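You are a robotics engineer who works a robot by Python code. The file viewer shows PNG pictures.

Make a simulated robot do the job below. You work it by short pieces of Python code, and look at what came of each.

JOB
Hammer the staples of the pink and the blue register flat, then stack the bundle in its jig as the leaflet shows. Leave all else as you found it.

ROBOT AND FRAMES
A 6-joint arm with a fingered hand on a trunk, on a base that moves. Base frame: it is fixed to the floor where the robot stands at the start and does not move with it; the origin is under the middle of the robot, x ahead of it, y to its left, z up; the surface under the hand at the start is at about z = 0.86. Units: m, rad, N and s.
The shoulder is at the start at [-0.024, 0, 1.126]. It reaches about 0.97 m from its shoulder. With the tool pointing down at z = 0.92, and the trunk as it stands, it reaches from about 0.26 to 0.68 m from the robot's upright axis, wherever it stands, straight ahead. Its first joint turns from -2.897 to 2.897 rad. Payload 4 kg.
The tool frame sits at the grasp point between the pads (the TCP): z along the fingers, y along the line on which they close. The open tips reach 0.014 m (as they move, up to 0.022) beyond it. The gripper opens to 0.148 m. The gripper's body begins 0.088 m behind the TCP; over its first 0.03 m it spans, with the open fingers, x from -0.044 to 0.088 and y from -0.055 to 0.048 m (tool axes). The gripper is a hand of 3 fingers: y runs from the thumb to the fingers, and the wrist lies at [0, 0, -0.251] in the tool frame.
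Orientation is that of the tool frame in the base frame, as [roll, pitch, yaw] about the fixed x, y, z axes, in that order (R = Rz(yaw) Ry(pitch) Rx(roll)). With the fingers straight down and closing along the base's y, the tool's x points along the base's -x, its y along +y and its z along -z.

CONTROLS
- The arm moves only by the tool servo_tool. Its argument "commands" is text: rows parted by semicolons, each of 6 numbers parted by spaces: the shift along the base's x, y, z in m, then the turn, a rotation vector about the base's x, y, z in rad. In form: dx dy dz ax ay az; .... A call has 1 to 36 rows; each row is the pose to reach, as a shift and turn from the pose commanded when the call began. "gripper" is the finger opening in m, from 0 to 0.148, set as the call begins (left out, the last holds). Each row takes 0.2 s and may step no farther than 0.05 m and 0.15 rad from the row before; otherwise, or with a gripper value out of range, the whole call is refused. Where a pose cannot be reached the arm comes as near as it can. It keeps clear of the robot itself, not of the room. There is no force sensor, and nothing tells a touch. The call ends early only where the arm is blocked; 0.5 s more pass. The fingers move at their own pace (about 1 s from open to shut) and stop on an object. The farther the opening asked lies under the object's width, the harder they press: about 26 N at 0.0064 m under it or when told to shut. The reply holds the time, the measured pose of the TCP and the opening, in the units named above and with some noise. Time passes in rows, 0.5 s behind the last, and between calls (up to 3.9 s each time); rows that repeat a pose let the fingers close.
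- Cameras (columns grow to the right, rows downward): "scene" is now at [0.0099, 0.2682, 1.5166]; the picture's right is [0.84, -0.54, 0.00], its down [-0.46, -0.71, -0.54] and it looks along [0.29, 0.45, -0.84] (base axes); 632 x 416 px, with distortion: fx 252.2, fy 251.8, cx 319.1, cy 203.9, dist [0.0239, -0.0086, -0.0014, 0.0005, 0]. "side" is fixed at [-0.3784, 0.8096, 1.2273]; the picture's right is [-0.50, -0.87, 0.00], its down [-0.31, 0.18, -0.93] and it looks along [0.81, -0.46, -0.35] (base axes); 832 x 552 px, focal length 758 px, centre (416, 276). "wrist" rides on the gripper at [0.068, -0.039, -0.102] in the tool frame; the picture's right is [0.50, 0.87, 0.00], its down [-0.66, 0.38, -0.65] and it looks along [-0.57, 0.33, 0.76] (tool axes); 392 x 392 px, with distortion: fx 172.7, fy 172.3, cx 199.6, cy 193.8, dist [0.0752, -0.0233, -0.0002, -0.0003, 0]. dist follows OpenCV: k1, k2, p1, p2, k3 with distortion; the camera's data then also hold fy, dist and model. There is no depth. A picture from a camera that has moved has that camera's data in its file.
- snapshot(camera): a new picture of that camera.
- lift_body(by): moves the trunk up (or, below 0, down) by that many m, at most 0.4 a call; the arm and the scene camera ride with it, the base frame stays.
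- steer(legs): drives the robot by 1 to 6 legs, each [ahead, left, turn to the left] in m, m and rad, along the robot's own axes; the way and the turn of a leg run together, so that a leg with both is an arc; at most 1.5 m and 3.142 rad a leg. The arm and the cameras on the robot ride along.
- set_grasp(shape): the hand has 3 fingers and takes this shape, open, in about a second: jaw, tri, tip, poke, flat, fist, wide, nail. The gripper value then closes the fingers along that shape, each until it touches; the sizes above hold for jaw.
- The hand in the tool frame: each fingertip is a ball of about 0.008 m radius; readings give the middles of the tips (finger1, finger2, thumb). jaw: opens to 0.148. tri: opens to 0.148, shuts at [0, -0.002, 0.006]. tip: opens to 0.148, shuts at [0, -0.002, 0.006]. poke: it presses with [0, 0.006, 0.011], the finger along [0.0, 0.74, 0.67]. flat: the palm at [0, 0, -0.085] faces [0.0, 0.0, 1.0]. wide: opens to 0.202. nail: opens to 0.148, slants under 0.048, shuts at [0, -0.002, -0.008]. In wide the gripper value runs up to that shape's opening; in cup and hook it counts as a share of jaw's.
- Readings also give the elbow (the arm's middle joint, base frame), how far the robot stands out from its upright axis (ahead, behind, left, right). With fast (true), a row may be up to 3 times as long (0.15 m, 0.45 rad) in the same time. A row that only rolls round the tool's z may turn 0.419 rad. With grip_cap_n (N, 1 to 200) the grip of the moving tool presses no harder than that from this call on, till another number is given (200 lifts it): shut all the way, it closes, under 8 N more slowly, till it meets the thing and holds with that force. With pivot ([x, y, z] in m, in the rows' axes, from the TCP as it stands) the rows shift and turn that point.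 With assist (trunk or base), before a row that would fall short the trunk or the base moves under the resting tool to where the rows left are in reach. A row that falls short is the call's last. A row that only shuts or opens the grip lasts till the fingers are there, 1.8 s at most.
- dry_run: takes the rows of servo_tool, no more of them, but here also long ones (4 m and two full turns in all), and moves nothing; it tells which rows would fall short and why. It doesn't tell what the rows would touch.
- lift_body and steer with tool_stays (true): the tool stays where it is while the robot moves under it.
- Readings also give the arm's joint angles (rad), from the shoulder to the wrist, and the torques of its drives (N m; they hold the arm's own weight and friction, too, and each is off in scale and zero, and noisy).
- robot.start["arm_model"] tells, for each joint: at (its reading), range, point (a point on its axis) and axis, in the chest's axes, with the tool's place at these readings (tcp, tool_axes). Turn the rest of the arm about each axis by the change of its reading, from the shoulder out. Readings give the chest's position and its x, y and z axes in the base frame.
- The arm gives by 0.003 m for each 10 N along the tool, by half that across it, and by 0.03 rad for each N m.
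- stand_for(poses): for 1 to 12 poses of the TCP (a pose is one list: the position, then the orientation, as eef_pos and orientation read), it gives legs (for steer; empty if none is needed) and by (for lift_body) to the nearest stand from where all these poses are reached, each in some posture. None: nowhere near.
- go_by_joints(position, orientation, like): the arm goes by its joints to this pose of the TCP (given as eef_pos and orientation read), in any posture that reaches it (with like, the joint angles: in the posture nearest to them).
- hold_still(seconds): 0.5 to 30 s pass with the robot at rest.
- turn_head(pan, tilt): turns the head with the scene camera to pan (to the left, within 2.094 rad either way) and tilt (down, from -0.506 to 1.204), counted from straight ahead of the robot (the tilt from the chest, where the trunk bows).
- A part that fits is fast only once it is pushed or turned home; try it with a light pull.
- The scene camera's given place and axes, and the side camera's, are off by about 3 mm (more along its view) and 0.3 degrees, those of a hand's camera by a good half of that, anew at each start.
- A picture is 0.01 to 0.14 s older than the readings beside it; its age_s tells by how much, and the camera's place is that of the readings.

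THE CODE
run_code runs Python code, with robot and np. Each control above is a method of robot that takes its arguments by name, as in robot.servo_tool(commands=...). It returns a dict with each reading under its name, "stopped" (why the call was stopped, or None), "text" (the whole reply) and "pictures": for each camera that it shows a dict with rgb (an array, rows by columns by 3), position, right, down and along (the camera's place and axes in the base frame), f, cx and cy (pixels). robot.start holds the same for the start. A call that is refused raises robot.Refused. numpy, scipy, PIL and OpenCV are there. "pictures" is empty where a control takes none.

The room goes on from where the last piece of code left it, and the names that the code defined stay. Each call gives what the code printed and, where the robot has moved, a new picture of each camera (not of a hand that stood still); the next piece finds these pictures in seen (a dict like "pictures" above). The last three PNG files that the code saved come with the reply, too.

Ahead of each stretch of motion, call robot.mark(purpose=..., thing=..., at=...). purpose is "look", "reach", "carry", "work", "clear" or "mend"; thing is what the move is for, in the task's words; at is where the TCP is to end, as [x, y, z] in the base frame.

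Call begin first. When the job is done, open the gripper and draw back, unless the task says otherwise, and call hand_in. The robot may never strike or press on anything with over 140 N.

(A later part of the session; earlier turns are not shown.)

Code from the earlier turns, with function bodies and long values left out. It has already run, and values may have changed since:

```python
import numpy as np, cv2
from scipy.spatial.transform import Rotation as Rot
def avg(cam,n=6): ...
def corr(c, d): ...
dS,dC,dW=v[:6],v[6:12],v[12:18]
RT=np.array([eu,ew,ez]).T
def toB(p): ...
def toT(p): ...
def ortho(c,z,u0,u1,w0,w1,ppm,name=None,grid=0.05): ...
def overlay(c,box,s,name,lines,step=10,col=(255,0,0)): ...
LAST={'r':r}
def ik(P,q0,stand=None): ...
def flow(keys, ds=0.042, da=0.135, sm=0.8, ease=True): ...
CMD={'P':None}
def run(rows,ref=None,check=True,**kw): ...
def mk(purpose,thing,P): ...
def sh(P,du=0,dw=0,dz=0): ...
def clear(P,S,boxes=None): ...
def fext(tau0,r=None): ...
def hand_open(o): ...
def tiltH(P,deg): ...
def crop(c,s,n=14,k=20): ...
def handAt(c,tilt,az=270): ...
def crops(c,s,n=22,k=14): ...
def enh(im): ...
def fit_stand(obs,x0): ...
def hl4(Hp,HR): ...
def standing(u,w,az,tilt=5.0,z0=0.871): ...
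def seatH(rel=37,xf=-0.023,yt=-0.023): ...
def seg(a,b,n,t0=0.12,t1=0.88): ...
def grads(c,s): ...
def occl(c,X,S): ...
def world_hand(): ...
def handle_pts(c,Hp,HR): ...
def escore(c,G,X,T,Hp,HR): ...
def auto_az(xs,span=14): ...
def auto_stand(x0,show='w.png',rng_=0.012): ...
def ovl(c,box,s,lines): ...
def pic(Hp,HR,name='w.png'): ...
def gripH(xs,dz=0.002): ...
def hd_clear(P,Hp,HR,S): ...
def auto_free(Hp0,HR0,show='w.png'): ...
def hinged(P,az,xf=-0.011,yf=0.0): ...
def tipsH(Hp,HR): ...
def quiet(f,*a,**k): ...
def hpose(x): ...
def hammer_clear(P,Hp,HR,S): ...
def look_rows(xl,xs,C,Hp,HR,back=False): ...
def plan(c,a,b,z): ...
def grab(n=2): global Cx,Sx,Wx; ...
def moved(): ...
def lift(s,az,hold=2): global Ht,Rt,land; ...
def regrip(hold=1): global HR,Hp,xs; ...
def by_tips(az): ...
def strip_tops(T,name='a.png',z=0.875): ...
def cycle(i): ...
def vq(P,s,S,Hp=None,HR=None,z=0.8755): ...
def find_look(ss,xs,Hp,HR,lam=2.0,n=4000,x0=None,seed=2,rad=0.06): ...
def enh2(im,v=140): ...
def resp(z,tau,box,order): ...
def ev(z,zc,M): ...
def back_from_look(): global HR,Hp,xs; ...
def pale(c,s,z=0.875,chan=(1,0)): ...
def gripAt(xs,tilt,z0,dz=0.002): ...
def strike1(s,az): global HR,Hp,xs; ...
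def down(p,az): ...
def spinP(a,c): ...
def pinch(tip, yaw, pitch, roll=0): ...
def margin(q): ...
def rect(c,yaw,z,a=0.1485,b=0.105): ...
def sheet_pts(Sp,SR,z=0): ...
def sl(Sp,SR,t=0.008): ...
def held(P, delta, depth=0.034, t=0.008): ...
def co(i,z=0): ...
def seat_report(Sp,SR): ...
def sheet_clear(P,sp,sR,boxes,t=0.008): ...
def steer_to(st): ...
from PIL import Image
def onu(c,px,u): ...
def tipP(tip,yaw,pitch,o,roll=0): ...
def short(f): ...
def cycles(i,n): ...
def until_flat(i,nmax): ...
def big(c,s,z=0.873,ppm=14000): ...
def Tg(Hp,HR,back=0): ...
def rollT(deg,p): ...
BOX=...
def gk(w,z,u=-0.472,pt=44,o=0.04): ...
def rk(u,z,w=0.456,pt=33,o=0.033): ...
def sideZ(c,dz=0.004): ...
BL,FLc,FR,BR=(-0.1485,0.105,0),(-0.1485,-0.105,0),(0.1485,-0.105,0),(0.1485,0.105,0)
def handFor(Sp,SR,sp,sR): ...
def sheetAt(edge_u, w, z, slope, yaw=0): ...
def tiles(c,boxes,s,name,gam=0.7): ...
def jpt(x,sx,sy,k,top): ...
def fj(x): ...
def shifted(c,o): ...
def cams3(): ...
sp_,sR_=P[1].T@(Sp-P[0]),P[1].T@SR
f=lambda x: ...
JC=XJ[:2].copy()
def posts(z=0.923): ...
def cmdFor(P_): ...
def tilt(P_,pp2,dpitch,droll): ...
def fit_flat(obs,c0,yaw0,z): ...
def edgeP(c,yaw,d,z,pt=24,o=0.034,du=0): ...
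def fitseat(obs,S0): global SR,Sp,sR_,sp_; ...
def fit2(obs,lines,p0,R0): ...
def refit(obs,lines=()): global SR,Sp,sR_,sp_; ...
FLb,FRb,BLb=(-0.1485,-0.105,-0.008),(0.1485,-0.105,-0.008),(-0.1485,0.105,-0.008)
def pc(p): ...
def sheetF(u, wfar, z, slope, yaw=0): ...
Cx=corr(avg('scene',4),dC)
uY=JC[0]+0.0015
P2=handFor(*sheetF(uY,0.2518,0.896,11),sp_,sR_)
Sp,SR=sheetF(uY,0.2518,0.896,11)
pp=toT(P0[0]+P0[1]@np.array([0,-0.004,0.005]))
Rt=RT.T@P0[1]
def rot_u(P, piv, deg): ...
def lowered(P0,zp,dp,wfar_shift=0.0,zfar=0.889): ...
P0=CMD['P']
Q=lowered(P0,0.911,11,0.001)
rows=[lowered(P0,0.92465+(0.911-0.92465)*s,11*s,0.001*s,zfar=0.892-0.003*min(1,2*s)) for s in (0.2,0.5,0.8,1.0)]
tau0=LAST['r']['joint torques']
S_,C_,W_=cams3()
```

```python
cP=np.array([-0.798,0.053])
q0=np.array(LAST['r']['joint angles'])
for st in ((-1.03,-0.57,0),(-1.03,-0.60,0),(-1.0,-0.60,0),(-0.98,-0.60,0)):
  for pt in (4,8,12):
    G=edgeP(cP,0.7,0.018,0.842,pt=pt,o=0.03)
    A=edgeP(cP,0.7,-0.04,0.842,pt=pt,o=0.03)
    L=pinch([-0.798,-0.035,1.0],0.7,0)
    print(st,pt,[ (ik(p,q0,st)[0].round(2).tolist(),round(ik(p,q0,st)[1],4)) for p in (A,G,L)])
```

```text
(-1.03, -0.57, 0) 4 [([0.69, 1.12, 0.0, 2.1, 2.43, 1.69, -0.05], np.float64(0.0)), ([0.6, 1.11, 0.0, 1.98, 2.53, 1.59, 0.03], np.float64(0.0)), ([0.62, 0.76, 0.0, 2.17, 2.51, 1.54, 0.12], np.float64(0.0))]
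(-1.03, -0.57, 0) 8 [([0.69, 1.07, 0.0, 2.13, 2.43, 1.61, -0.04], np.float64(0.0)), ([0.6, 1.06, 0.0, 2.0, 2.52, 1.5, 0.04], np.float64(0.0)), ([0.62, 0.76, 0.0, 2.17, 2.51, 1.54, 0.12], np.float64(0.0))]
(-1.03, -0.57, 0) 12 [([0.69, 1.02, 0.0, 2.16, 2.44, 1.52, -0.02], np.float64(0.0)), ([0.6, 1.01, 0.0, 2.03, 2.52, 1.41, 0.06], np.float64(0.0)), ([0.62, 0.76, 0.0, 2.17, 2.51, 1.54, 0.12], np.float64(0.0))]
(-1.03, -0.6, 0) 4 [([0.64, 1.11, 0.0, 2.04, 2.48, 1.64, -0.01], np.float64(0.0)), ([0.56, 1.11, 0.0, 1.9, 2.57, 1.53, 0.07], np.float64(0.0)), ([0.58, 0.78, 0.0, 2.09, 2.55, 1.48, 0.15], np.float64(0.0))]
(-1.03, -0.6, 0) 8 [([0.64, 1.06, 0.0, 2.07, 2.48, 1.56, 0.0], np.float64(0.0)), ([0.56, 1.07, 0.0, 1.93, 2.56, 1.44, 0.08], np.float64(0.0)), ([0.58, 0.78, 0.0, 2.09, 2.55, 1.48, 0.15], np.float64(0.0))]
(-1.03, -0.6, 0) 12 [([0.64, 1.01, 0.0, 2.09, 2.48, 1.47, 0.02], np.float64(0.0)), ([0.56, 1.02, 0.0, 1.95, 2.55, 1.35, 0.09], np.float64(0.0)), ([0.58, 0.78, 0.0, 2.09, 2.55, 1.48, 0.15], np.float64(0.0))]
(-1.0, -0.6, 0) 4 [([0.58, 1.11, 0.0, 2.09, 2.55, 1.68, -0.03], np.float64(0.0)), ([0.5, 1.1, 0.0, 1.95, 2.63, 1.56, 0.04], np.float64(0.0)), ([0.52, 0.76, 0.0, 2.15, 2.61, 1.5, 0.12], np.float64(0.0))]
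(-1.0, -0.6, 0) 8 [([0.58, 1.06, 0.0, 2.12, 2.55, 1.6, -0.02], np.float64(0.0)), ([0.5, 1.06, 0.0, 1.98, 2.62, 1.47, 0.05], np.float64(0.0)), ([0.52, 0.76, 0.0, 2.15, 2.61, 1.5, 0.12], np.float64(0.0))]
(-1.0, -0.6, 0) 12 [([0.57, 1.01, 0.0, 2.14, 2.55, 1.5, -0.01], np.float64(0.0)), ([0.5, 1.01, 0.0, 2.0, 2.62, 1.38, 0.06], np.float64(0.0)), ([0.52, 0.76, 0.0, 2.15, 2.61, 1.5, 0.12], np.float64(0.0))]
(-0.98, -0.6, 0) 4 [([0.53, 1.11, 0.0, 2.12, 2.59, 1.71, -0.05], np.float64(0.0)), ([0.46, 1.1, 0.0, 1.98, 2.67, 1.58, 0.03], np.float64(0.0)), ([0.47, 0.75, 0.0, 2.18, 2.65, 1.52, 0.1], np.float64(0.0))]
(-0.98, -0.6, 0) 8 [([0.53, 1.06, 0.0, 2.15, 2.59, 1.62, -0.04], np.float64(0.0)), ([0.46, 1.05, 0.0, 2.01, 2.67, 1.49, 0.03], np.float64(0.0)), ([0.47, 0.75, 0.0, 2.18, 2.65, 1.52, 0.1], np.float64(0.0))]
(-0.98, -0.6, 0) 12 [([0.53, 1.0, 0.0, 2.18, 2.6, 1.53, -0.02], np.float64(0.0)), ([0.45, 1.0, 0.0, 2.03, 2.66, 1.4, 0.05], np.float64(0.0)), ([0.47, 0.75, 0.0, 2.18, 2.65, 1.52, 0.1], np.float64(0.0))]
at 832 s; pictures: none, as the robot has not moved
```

```python
P0=CMD['P']
t0=toT(P0[0])
E=pinch([0.236,-0.085,0.912],0.7+np.degrees(0.014),8)
rows=[P0,sh(P0,0,-0.003,0),sh(P0,0,-0.012,0),sh(P0,0,-0.022,-0.001),sh(P0,0,-0.034,-0.001)]
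rows+=flow([rows[-1],sh(P0,-0.002,-0.06,0),E],ease=False)
print([toT(p[0]).round(3).tolist() for p in rows])
print(min(clear(p,hand_open(0.02))[0] for p in rows[5:]))
mk('clear','yellow register',E)
r=run(rows,P0,gripper=0.02)
grab(2); S_,C_,W_=cams3()
overlay(S_,(420,120,700,290),4,'a.png',posts()+[rect(JC,0,0.893)])
overlay(C_,(310,120,450,215),8,'b.png',posts()+[rect(JC,0,0.893)])
Image.fromarray(Wx['rgb']).resize((1176,1176),Image.BICUBIC).save('c.png')
```

```text
[[0.264, 0.058, 0.908], [0.264, 0.055, 0.908], [0.264, 0.046, 0.908], [0.264, 0.036, 0.907], [0.264, 0.024, 0.907], [0.256, -0.014, 0.908], [0.247, -0.053, 0.908], [0.236, -0.091, 0.909]]
(0.0373, 'table', 0)
t 834.8 stopped None | TCP [ 0.2376 -0.089   0.9091] z [-0.026  0.99  -0.137] y [ 0.005 -0.137 -0.991] | grip 0.0197 [[0.0145, 0.0092, 0.0058], [-0.017, 0.009, 0.006], [-0.0004, -0.0181, 0.006]]
  base [ 0.033 -0.555] 0.014 q [0.677, 0.909, 0.0, 2.292, 2.447, 1.613, -0.04] tau [2.12, -16.79, -0.24, -1.32, -0.13, 1.06, -0.08] chest z 1.1289
at 835 s; pictures: scene, wrist, side, a.png, b.png, c.png
```

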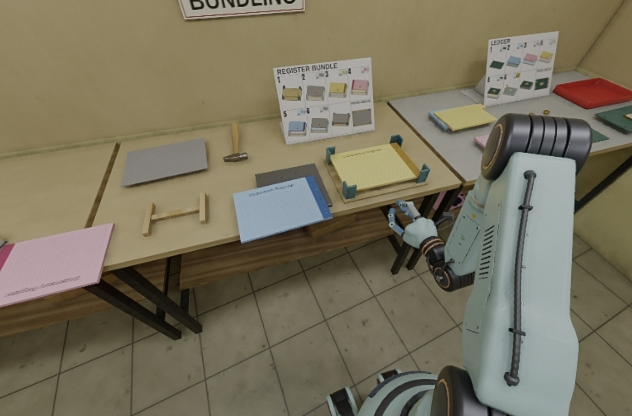

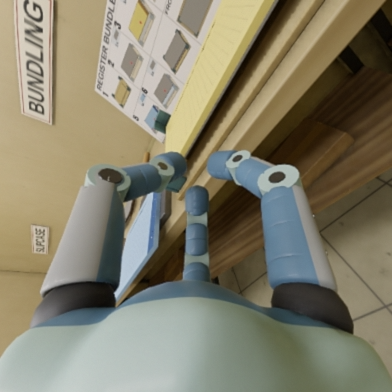

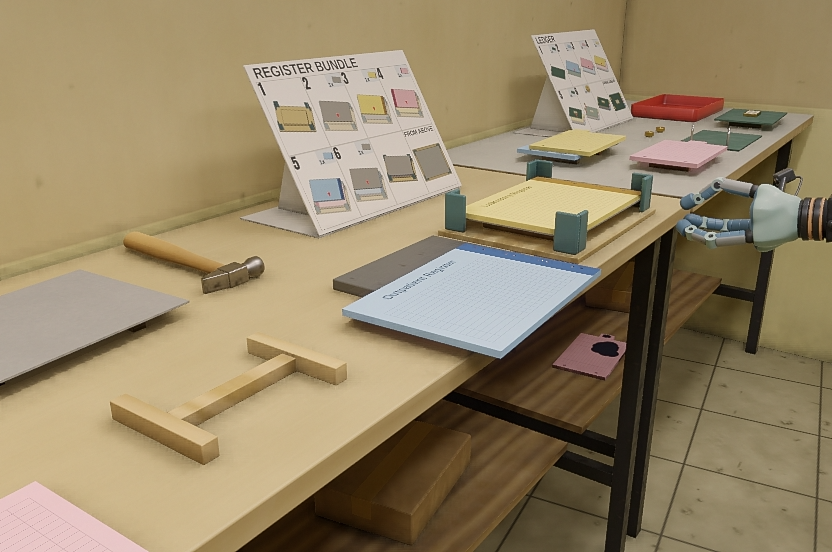

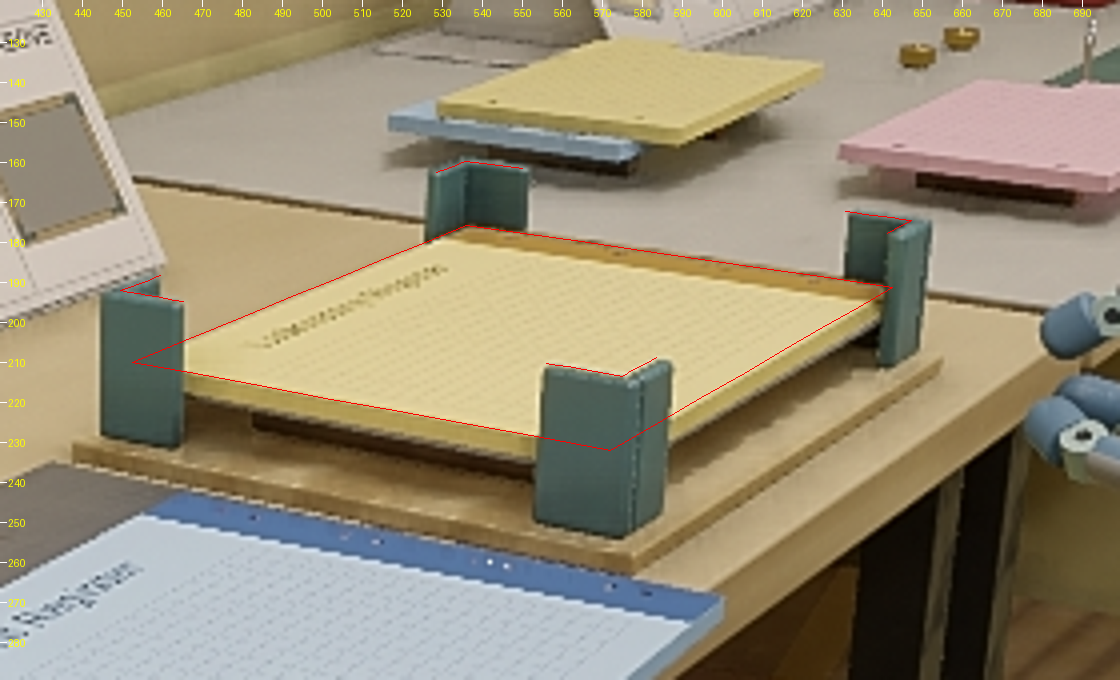

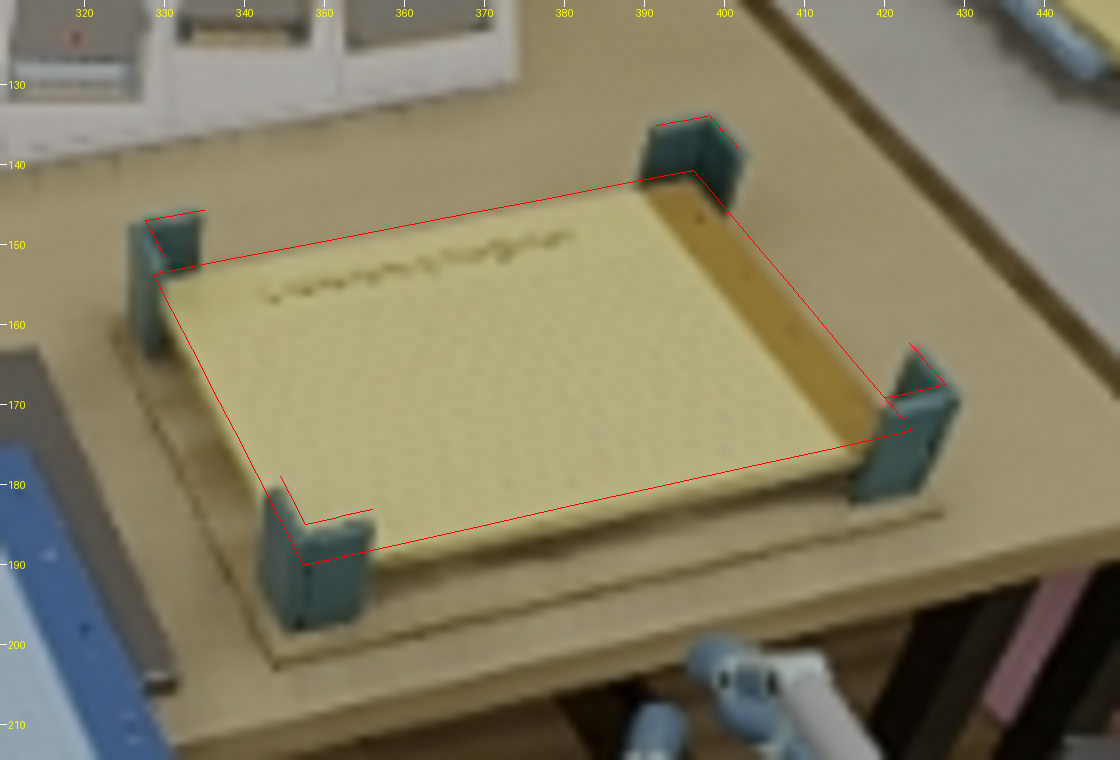

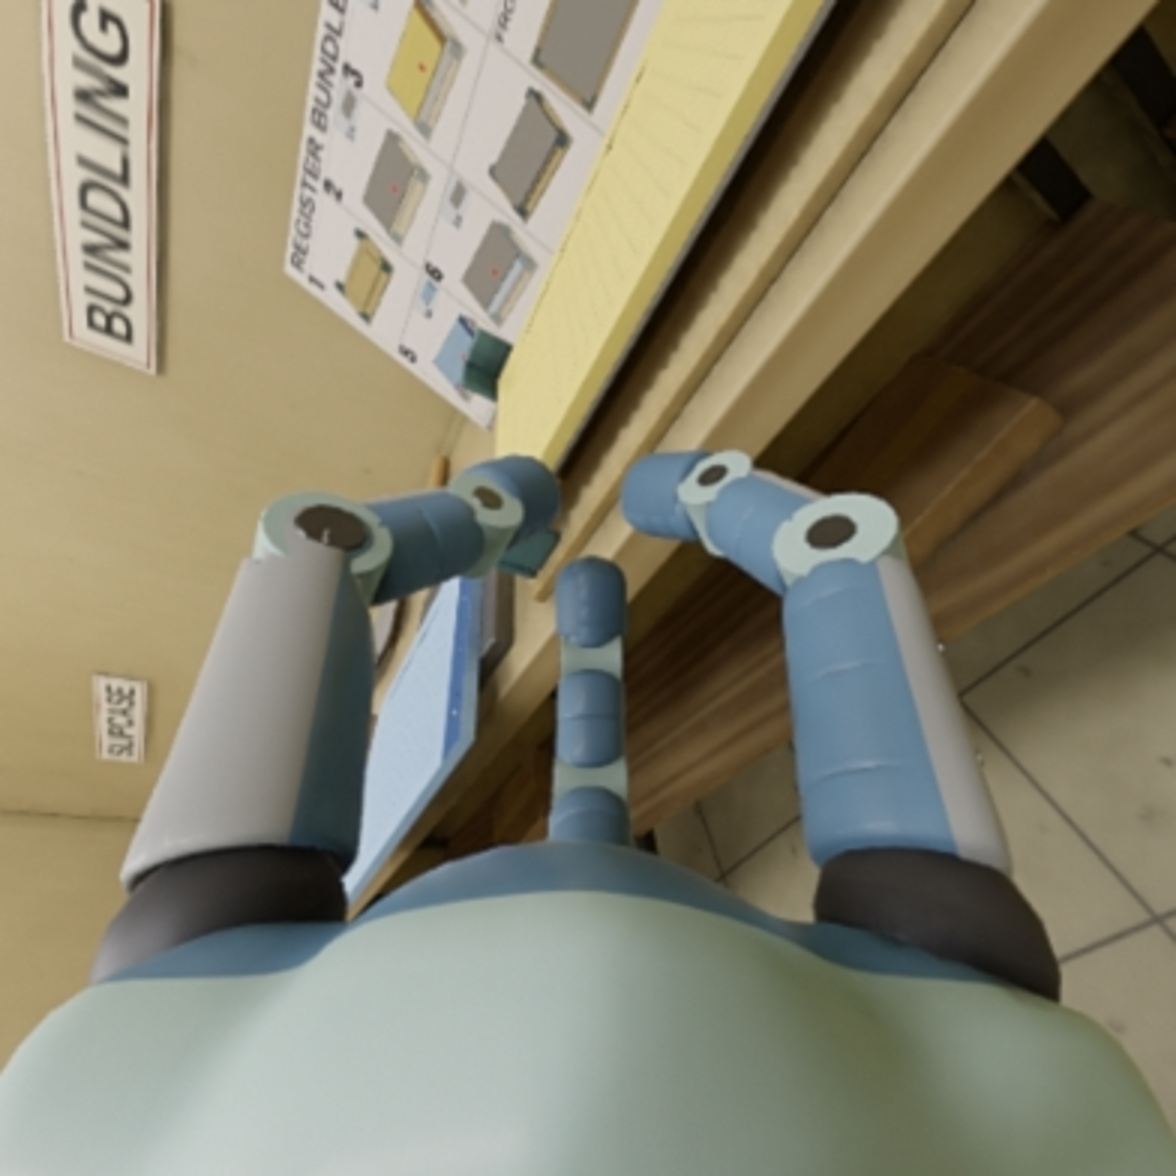

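```python
BOX['stack']=[0.1162,0.4132,0.0428,0.2528,0.893]
L=[]
for k,v in list(globals().items()):
    if isinstance(v,dict) and 'rgb' in v and 'position' in v and getattr(v['rgb'],'shape',(0,0))[1]==632:
        L.append((k,toT(v['position']).round(2).tolist(),(RT.T@np.array(v['along'])).round(2).tolist()))
for l in L: print(l)
print(toT([-0.3784,0.8096,1.2273]),toT([0,0,0]))
ortho(Cx,0.0,-1.8,0.6,-1.3,0.7,400,'a.png',grid=0.2)
print({k:LAST['r'][k] for k in LAST['r'] if 'stand' in k or 'out' in k})
```

```text
('C1raw', [-0.17, -0.28, 1.51], [0.24, 0.33, -0.91])
('C2', [-0.59, -0.15, 1.53], [0.19, 0.63, -0.76])
('C3', [-0.59, -0.15, 1.53], [0.19, 0.63, -0.76])
('Cx', [-0.15, -0.51, 1.52], [0.19, 0.63, -0.76])
('c', [0.24, -0.31, 1.52], [0.19, 0.63, -0.76])
('C8', [-0.02, -0.38, 1.53], [0.2, 0.63, -0.76])
('C_d', [-0.39, -0.34, 1.52], [0.19, 0.63, -0.76])
('C_', [-0.15, -0.51, 1.52], [0.19, 0.63, -0.76])
[-0.89366043 -0.39073394  1.2273    ] [-0.         -0.38760982  0.        ]
{"joints allow a turn about the tool's z of": [2.967, -2.967], 'stands out': [0.484, 0.278, 0.353, 0.303]}
at 835 s; pictures: a.png
```

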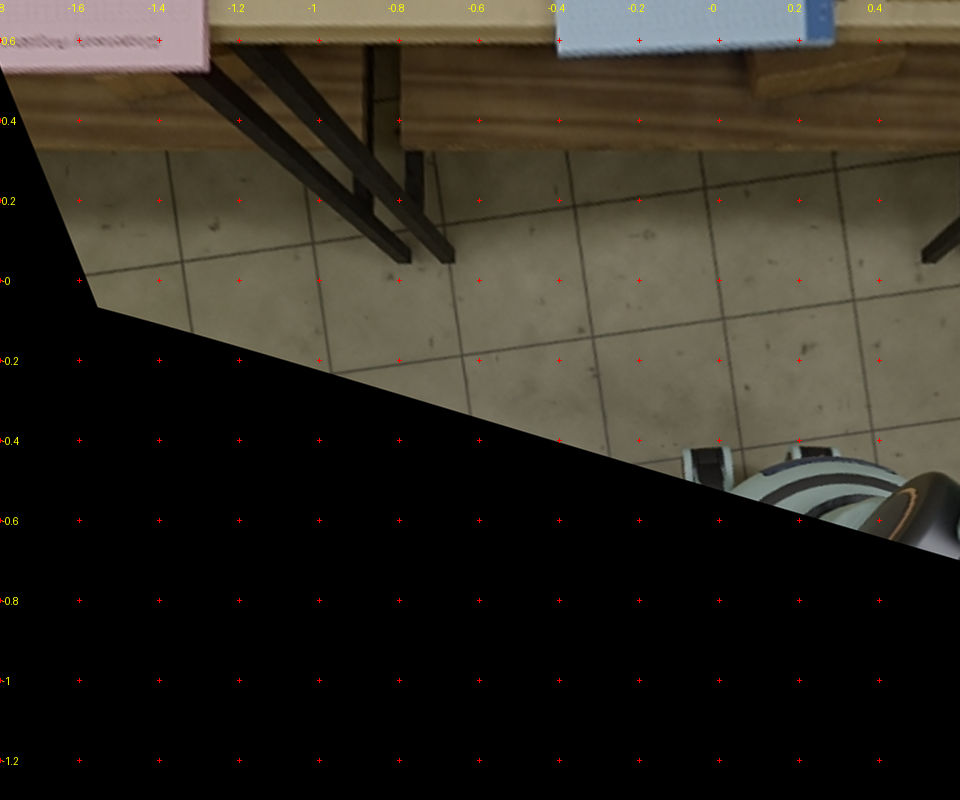

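```python
import linecache,re
ks=[k for k in linecache.cache if not k.startswith('/')]
print(len(ks),ks[-3:])
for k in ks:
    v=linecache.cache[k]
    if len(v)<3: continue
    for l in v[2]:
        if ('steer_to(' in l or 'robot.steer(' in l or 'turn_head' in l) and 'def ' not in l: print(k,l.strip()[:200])
```

```text
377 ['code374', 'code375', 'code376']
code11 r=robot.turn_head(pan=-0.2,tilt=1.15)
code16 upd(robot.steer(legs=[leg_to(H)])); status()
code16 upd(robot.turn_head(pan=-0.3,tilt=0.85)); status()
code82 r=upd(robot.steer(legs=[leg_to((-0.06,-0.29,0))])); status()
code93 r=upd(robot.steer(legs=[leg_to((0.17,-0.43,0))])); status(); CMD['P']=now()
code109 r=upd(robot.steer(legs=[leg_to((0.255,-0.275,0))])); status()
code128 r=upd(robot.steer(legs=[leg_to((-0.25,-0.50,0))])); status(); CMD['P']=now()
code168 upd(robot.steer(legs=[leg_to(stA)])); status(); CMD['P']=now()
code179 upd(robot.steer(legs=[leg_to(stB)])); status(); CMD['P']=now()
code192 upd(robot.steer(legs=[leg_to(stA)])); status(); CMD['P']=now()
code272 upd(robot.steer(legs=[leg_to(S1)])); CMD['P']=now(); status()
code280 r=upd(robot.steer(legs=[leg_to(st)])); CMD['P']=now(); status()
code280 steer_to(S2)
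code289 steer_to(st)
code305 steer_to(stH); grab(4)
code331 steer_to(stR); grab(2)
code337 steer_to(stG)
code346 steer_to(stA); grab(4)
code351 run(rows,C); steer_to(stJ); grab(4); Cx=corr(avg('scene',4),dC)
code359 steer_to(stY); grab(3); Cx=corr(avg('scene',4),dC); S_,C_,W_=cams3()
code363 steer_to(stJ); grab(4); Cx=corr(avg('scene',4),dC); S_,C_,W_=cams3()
at 835 s; pictures: none, as the robot has not moved
```

```python
for n in ('H','stA','stB','S1','S2','st','stH','stR','stG','stJ','stY'):
    print(n,globals().get(n))
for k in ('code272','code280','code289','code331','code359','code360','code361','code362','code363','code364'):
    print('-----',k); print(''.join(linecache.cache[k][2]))
Image.fromarray(robot.start['pictures']['scene']['rgb']).resize((1264,832),Image.BICUBIC).save('a.png')
ortho(robot.start['pictures']['scene'],0.0,-1.8,0.6,-1.3,0.7,400,'b.png',grid=0.2)
```

```text
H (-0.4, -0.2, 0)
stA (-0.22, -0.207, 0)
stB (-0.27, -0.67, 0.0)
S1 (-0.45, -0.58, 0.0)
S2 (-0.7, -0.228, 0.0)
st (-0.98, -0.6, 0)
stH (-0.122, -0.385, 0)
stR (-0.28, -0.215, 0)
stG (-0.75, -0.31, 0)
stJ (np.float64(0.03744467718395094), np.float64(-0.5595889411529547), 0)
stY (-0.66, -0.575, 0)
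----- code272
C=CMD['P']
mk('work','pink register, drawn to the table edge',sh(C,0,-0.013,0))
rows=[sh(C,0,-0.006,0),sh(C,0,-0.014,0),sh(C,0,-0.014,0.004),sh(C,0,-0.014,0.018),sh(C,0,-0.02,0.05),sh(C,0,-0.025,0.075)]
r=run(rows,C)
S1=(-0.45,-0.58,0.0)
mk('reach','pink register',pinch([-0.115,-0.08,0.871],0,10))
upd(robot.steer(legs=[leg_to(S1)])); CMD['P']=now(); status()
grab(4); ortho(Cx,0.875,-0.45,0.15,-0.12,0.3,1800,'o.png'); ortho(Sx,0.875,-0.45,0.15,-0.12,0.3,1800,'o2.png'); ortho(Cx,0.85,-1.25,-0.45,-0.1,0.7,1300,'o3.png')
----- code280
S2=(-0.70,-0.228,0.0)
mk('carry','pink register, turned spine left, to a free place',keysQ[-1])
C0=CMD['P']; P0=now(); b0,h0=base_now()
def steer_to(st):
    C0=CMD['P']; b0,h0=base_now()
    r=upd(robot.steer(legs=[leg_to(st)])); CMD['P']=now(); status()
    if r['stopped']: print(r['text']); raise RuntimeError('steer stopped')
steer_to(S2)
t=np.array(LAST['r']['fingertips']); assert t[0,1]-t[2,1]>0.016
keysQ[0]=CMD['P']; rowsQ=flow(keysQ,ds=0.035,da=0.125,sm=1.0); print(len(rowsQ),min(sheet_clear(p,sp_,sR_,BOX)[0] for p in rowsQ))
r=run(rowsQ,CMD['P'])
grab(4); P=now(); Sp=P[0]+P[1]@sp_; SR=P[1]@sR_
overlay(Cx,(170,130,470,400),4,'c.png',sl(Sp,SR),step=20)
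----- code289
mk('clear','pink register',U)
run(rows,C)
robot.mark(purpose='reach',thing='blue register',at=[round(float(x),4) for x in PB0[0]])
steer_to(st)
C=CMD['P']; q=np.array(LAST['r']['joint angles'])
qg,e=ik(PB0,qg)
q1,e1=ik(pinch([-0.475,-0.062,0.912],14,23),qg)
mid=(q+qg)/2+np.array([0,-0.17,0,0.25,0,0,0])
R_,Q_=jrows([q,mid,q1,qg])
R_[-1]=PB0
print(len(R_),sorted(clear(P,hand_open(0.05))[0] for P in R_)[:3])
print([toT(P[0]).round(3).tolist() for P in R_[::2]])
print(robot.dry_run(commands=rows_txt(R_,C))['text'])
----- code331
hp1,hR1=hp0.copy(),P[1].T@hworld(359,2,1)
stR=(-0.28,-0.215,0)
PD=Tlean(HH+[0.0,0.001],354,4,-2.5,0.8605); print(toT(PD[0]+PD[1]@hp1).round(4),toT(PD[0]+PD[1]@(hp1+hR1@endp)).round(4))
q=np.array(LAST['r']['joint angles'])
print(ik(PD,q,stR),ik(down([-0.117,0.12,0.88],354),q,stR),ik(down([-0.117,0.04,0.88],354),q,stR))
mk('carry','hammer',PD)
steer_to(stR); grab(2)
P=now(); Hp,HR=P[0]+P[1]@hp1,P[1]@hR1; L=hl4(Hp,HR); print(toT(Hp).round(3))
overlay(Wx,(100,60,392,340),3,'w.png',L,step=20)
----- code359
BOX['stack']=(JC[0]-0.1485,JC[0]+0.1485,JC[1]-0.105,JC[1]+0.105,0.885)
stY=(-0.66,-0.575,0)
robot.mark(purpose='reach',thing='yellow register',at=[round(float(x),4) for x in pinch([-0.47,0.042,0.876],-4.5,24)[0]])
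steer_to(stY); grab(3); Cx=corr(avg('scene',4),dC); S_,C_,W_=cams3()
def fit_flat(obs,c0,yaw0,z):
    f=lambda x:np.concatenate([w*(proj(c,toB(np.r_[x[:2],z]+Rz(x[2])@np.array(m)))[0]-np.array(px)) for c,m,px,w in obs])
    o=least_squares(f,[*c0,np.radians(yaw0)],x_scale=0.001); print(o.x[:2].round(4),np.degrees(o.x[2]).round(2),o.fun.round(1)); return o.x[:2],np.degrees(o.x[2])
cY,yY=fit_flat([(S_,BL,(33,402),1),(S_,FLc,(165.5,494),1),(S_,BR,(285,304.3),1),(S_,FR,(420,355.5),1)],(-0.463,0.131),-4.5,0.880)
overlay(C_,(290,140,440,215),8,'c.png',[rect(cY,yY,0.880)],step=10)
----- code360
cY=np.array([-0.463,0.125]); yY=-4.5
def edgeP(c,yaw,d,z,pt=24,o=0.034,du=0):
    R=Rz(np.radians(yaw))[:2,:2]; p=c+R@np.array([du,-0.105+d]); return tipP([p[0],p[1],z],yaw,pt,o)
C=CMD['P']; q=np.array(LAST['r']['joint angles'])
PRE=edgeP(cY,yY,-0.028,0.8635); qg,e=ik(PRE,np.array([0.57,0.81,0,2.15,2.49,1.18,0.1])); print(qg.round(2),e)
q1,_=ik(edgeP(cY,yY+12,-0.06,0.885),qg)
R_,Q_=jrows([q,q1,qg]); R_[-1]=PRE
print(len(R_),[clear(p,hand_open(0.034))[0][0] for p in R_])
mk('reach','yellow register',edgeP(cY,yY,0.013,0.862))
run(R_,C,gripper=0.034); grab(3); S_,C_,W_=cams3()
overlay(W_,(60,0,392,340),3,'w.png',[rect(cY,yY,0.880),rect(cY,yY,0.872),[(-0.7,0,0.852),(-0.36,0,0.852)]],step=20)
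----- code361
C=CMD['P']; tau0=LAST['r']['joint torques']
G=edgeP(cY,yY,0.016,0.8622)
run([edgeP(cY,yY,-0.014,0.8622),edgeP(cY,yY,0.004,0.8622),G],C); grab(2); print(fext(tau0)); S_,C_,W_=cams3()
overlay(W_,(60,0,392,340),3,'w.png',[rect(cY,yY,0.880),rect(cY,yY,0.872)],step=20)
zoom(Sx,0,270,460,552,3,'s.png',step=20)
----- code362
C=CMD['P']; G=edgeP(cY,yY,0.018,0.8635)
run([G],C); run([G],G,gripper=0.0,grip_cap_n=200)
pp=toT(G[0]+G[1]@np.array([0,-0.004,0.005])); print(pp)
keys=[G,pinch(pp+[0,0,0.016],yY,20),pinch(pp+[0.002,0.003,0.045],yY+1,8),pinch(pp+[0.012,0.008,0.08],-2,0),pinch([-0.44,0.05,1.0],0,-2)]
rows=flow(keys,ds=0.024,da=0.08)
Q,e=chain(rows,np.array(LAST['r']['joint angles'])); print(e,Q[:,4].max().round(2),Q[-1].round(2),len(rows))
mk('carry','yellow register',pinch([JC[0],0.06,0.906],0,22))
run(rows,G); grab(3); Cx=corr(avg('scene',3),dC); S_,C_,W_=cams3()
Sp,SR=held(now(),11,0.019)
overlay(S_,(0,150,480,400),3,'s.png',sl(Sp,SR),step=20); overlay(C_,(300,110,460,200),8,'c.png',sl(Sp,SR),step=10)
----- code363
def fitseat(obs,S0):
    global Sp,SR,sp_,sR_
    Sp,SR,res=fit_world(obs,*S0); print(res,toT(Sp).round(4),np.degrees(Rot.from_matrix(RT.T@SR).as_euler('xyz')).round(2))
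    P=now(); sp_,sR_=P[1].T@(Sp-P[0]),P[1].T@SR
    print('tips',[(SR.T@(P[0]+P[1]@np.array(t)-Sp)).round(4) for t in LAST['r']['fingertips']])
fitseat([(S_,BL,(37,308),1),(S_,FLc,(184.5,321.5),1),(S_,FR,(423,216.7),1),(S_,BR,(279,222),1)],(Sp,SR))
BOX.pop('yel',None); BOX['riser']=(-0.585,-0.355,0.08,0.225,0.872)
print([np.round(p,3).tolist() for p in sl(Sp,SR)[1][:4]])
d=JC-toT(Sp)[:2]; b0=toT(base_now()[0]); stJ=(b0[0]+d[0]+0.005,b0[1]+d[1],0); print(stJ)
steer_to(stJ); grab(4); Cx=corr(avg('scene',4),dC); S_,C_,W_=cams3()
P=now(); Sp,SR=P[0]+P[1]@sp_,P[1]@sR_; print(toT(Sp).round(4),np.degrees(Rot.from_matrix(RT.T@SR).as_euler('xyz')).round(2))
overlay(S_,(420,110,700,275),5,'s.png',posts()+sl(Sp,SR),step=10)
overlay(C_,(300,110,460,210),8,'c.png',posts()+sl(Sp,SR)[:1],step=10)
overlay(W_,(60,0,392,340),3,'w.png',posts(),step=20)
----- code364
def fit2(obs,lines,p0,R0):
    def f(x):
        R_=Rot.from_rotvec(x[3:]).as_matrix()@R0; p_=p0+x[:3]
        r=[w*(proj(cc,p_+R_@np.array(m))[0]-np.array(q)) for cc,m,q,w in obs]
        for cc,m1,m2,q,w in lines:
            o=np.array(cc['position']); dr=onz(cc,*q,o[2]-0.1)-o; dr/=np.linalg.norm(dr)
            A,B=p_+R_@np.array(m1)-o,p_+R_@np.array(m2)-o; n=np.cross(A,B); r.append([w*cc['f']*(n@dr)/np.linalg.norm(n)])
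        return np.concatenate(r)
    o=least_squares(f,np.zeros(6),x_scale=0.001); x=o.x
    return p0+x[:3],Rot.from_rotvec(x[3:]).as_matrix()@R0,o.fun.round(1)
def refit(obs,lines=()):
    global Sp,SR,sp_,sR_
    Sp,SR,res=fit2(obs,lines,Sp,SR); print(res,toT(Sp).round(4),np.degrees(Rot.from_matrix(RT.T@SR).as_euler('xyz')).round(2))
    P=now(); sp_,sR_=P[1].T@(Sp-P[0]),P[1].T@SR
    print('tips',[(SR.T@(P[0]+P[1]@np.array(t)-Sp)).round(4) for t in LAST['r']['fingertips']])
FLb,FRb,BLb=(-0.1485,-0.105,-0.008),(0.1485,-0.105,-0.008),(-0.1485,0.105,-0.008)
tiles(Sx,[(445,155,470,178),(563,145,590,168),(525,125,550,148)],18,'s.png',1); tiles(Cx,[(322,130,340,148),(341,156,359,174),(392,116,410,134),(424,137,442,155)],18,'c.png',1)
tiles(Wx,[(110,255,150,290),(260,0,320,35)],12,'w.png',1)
at 835 s; pictures: a.png, b.png
```

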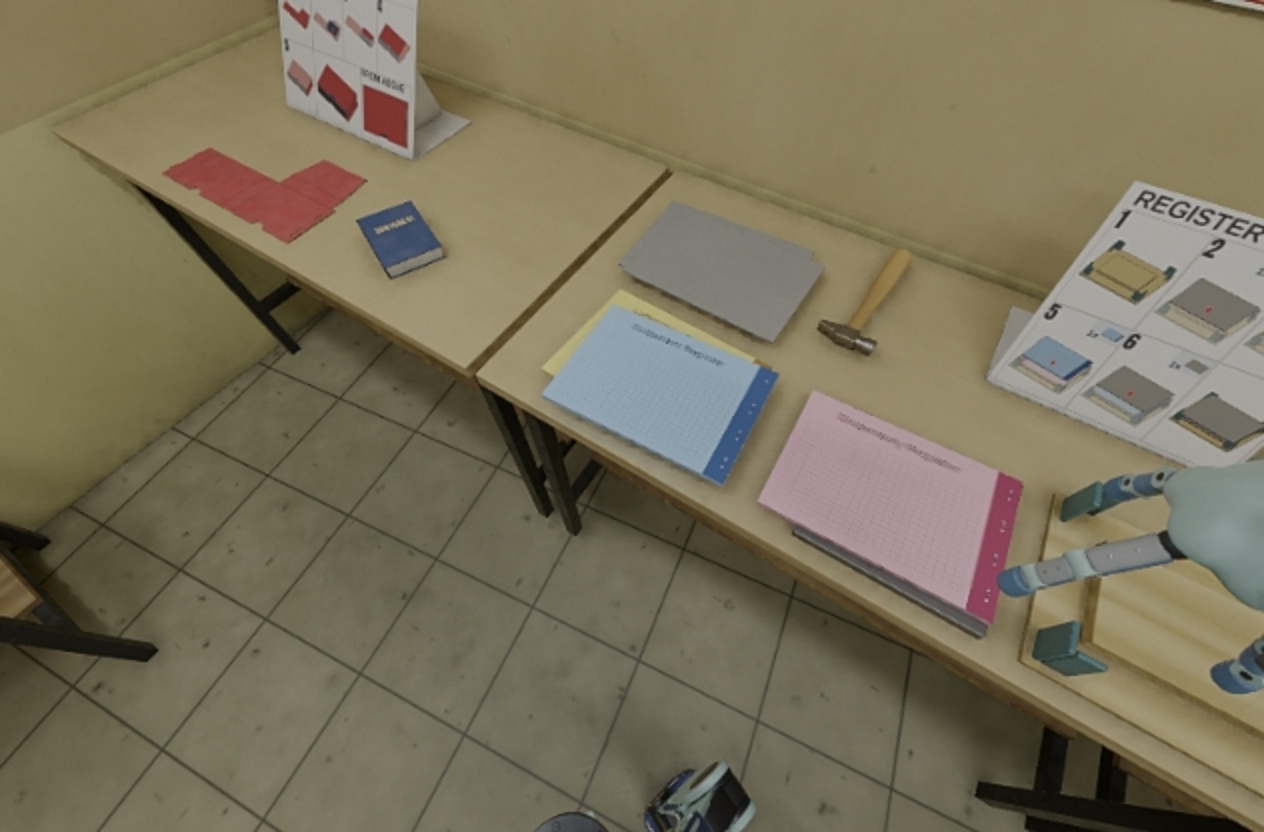

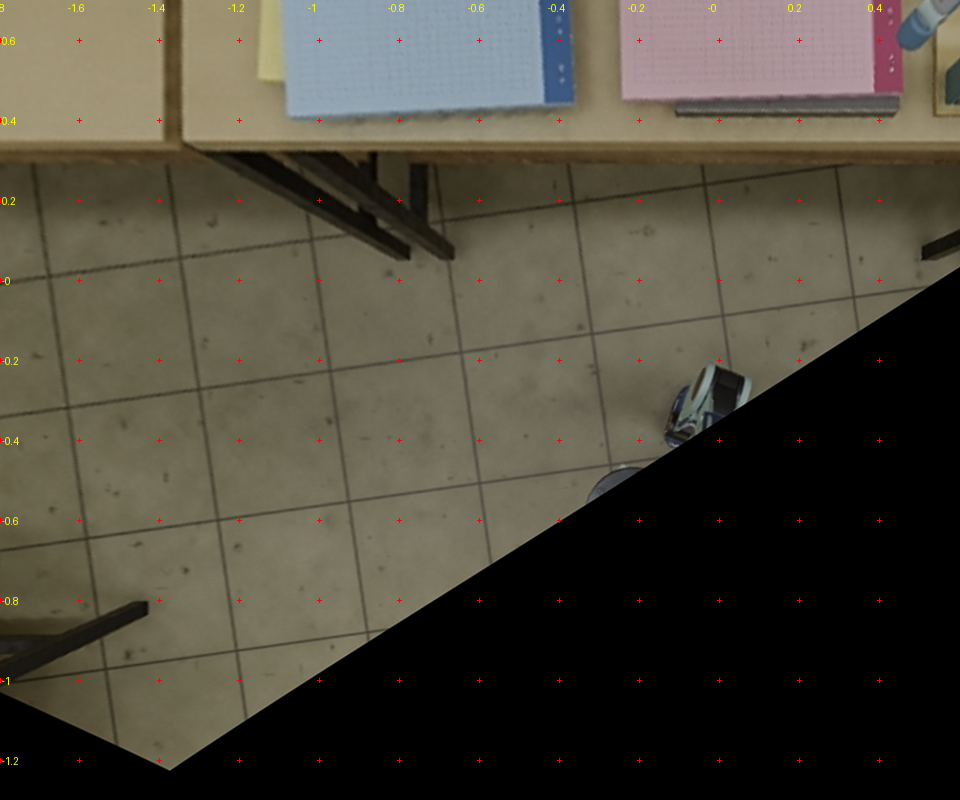

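```python
stP=(-0.955,-0.555,0)
q0=np.array(LAST['r']['joint angles'])
G=edgeP(cP,0.7,0.02,0.842,pt=8,o=0.03)
print(ik(G,q0,stP),ik(pinch([-0.798,-0.03,0.93],0.7,2),q0,stP),ik(pinch([-0.727,0.06,1.0],0,-2),q0,stP))
mk('reach','pink register',G)
steer_to(stP); grab(3); Cx=corr(avg('scene',4),dC); S_,C_,W_=cams3()
overlay(C_,(230,130,470,290),5,'a.png',[rect(cP,0.7,0.860)],step=20)
overlay(W_,(60,0,392,340),3,'b.png',[rect(cP,0.7,0.860),rect(cP,0.7,0.852)],step=20)
```

```text
(array([ 0.44758296,  1.05051456,  0.        ,  2.1528813 ,  2.67663262,
        1.62045532, -0.02982691]), np.float64(4.6465951849455155e-07)) (array([ 0.45388083,  0.91797345,  0.        ,  2.23832295,  2.67000984,
        1.68302073, -0.00885973]), np.float64(5.050386490472185e-07)) (array([0.50700492, 0.82781862, 0.        , 1.95599564, 2.63201175,
       1.42681232, 0.17365545]), np.float64(5.922704429395242e-07))
t 843.7 stopped None | TCP [-0.7347 -0.09    0.9068] z [-0.018  0.99  -0.138] y [ 0.001 -0.138 -0.99 ] | grip 0.0197 [[0.0145, 0.0092, 0.0058], [-0.017, 0.009, 0.006], [-0.0004, -0.0181, 0.006]]
  base [-0.941 -0.556] 0.002 q [0.677, 0.909, 0.0, 2.292, 2.447, 1.613, -0.04] tau [1.56, -16.84, -0.16, -1.45, -0.17, 1.01, 0.0] chest z 1.1282
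at 844 s; pictures: scene, wrist, side, a.png, b.png
```

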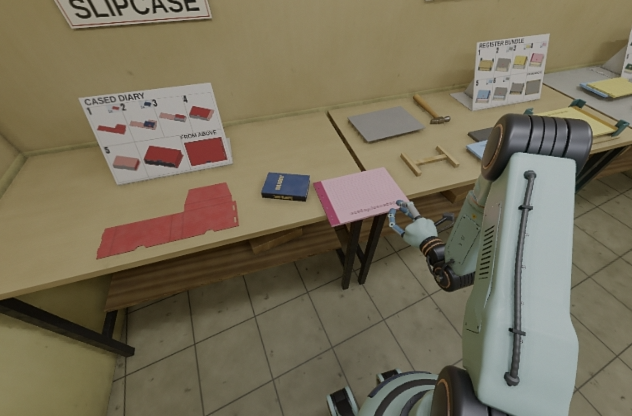

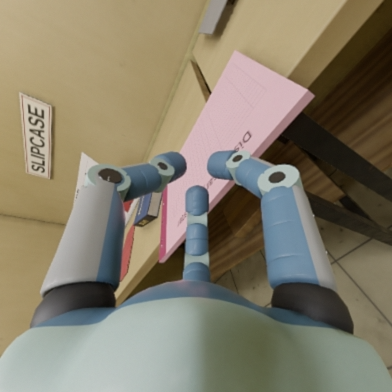

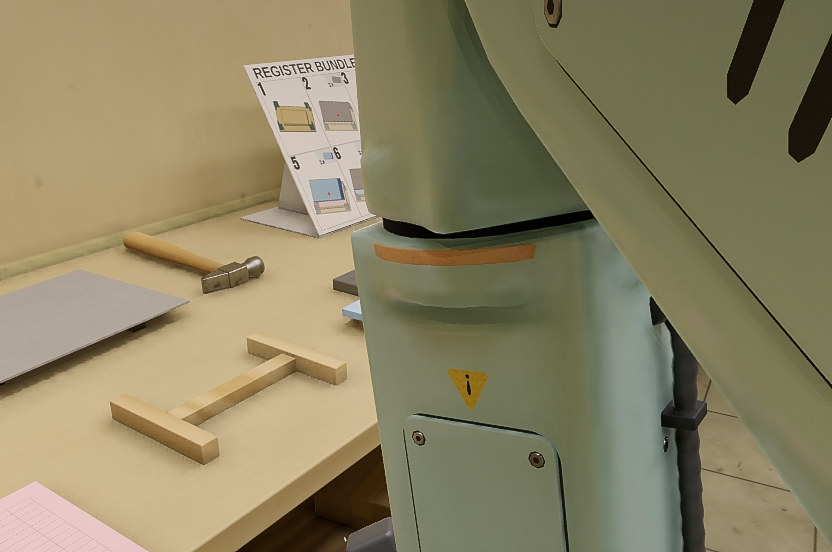

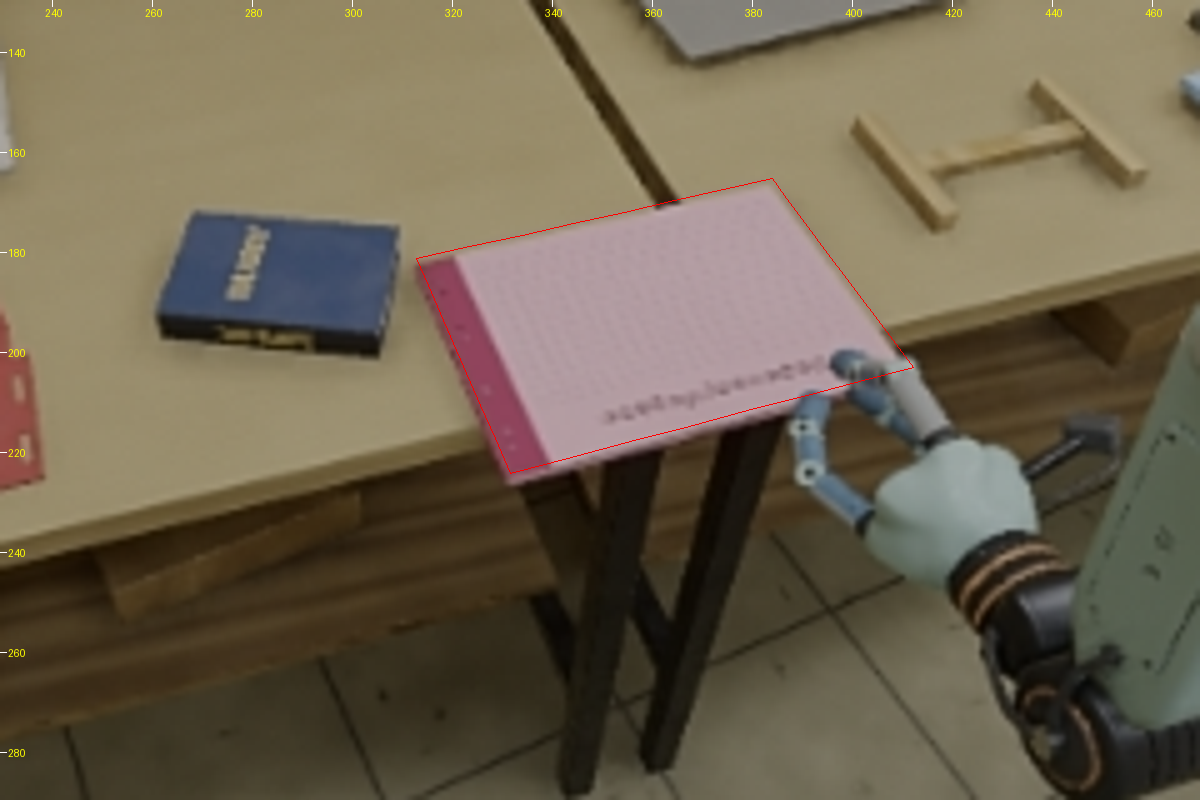

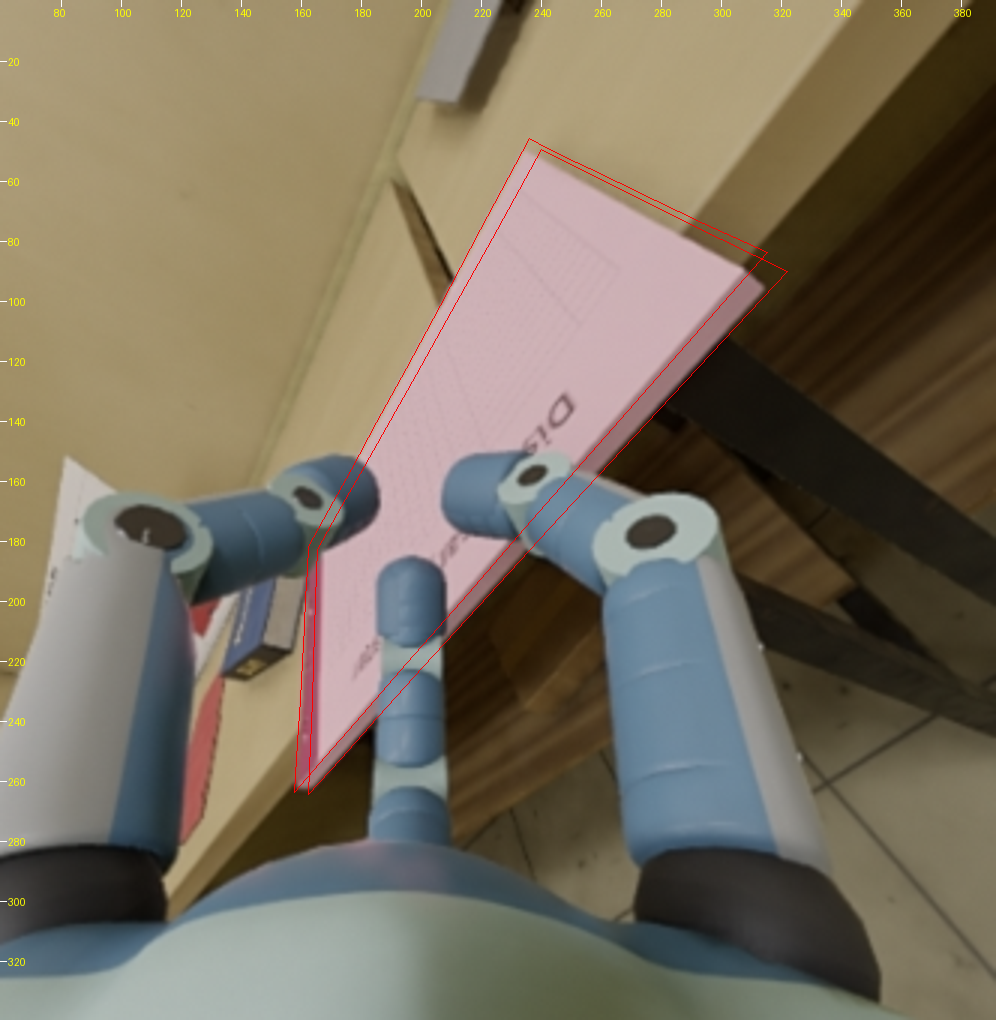

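```python
tiles(Cx,[(304,172,322,190),(323,216,341,234),(375,156,393,174),(403,194,421,212)],16,'a.png',1)
tiles(Wx,[(224,40,250,66),(296,78,322,104),(148,250,174,276)],14,'b.png',1)
```

```text
at 844 s; pictures: a.png, b.png
```

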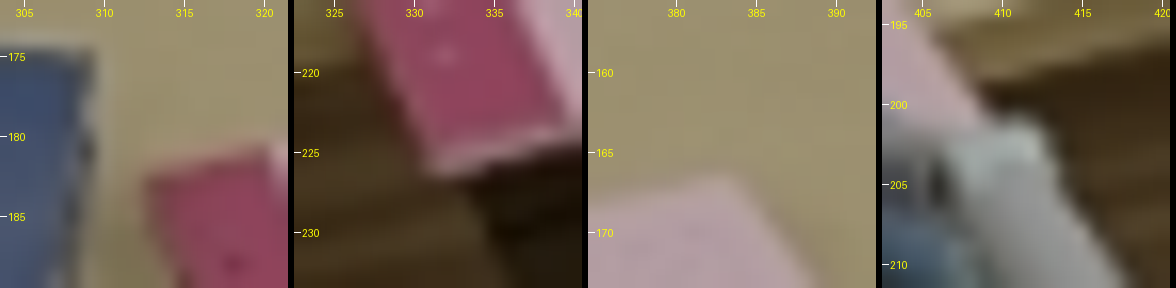

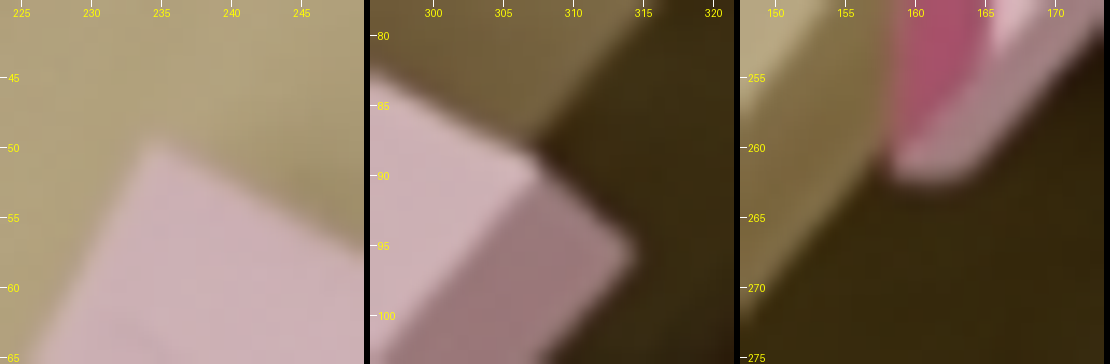

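```python
obsC=[(C_,BL,(312.3,182.3),1),(C_,FLc,(330.6,225.0),1),(C_,BR,(383.3,166.0),1)]
obsW=[(W_,BR,(234.5,48.8),1),(W_,FR,(308,89.3),1),(W_,FRb,(315,95.7),1),(W_,FLc,(158,262),1)]
fit_flat(obsC,cP,0.7,0.860); fit_flat(obsW,cP,0.7,0.860); fit_flat(obsW,cP,0.7,0.858);fit_flat(obsW,cP,0.7,0.862)
c1,y1=fit_flat(obsC+obsW,cP,0.7,0.860)
```

```text
[-0.8027  0.0526] 0.67 [-0.2 -0.2  0.1  0.1  0.1  0. ]
[-0.8016  0.0567] 0.33 [ 0.2 -0.5  0.   0.2 -0.4 -0.4 -0.5  0.6]
[-0.8017  0.0585] 0.54 [ 0.6  0.5  0.2  0.3 -0.3 -0.4  0.7 -0.1]
[-0.8015  0.0549] 0.11 [-0.2 -1.6 -0.2  0.1 -0.5 -0.4 -1.8  1.2]
[-0.8018  0.0563] 0.44 [-0.2 -1.  -0.2 -0.9  0.1 -0.5  0.1 -0.2  0.2  0.2 -0.2 -0.4 -0.6  1. ]
at 844 s; pictures: none, as the robot has not moved
```

```python
cP=np.array([-0.802,0.0555]); yP=0.5
C=CMD['P']
G=edgeP(cP,yP,0.0195,0.837,pt=8,o=0.034)
keys=[C,edgeP(cP,yP,-0.04,0.855,pt=8,o=0.034,du=0.018),edgeP(cP,yP,-0.028,0.837,pt=8,o=0.034),G]
rows=flow(keys,ds=0.025,sm=0.4)
print([(toT(p[0]+p[1]@np.array([0,0.0125,0.006]))).round(4).tolist() for p in rows])
print([(toT(p[0]+p[1]@np.array([0,-0.025,0.006]))).round(4).tolist() for p in rows])
mk('reach','pink register',G)
tau0=LAST['r']['joint torques']
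run(rows,C,gripper=0.034); grab(2); S_,C_,W_=cams3()
overlay(W_,(60,0,392,340),3,'b.png',[rect(cP,yP,0.860),rect(cP,yP,0.852)],step=20)
overlay(C_,(290,150,450,270),6,'a.png',[rect(cP,yP,0.860)],step=20)
```

```text
[[-0.7443, -0.0865, 0.8859], [-0.7616, -0.0877, 0.872], [-0.7787, -0.0881, 0.858], [-0.794, -0.0812, 0.8438], [-0.8008, -0.0622, 0.8372], [-0.8012, -0.04, 0.837], [-0.8013, -0.03, 0.837]]
[[-0.7444, -0.0813, 0.9231], [-0.7616, -0.0826, 0.9092], [-0.7788, -0.0829, 0.8951], [-0.7941, -0.0759, 0.8809], [-0.8009, -0.057, 0.8743], [-0.8012, -0.0348, 0.8741], [-0.8013, -0.0248, 0.8741]]
t 845.5 stopped None | TCP [-0.7993 -0.0324  0.8521] z [-0.008  0.991 -0.137] y [ 0.001 -0.137 -0.991] | grip 0.0335 [[0.0209, 0.0116, 0.0053], [-0.0227, 0.0134, 0.0054], [-0.0001, -0.0251, 0.0064]]
  base [-0.941 -0.556] 0.002 q [0.414, 1.059, 0.0, 2.162, 2.717, 1.641, -0.033] tau [0.96, -18.49, -0.18, -0.9, -0.09, 0.94, -0.01] chest z 1.1282
at 845 s; pictures: scene, wrist, side, b.png, a.png
```

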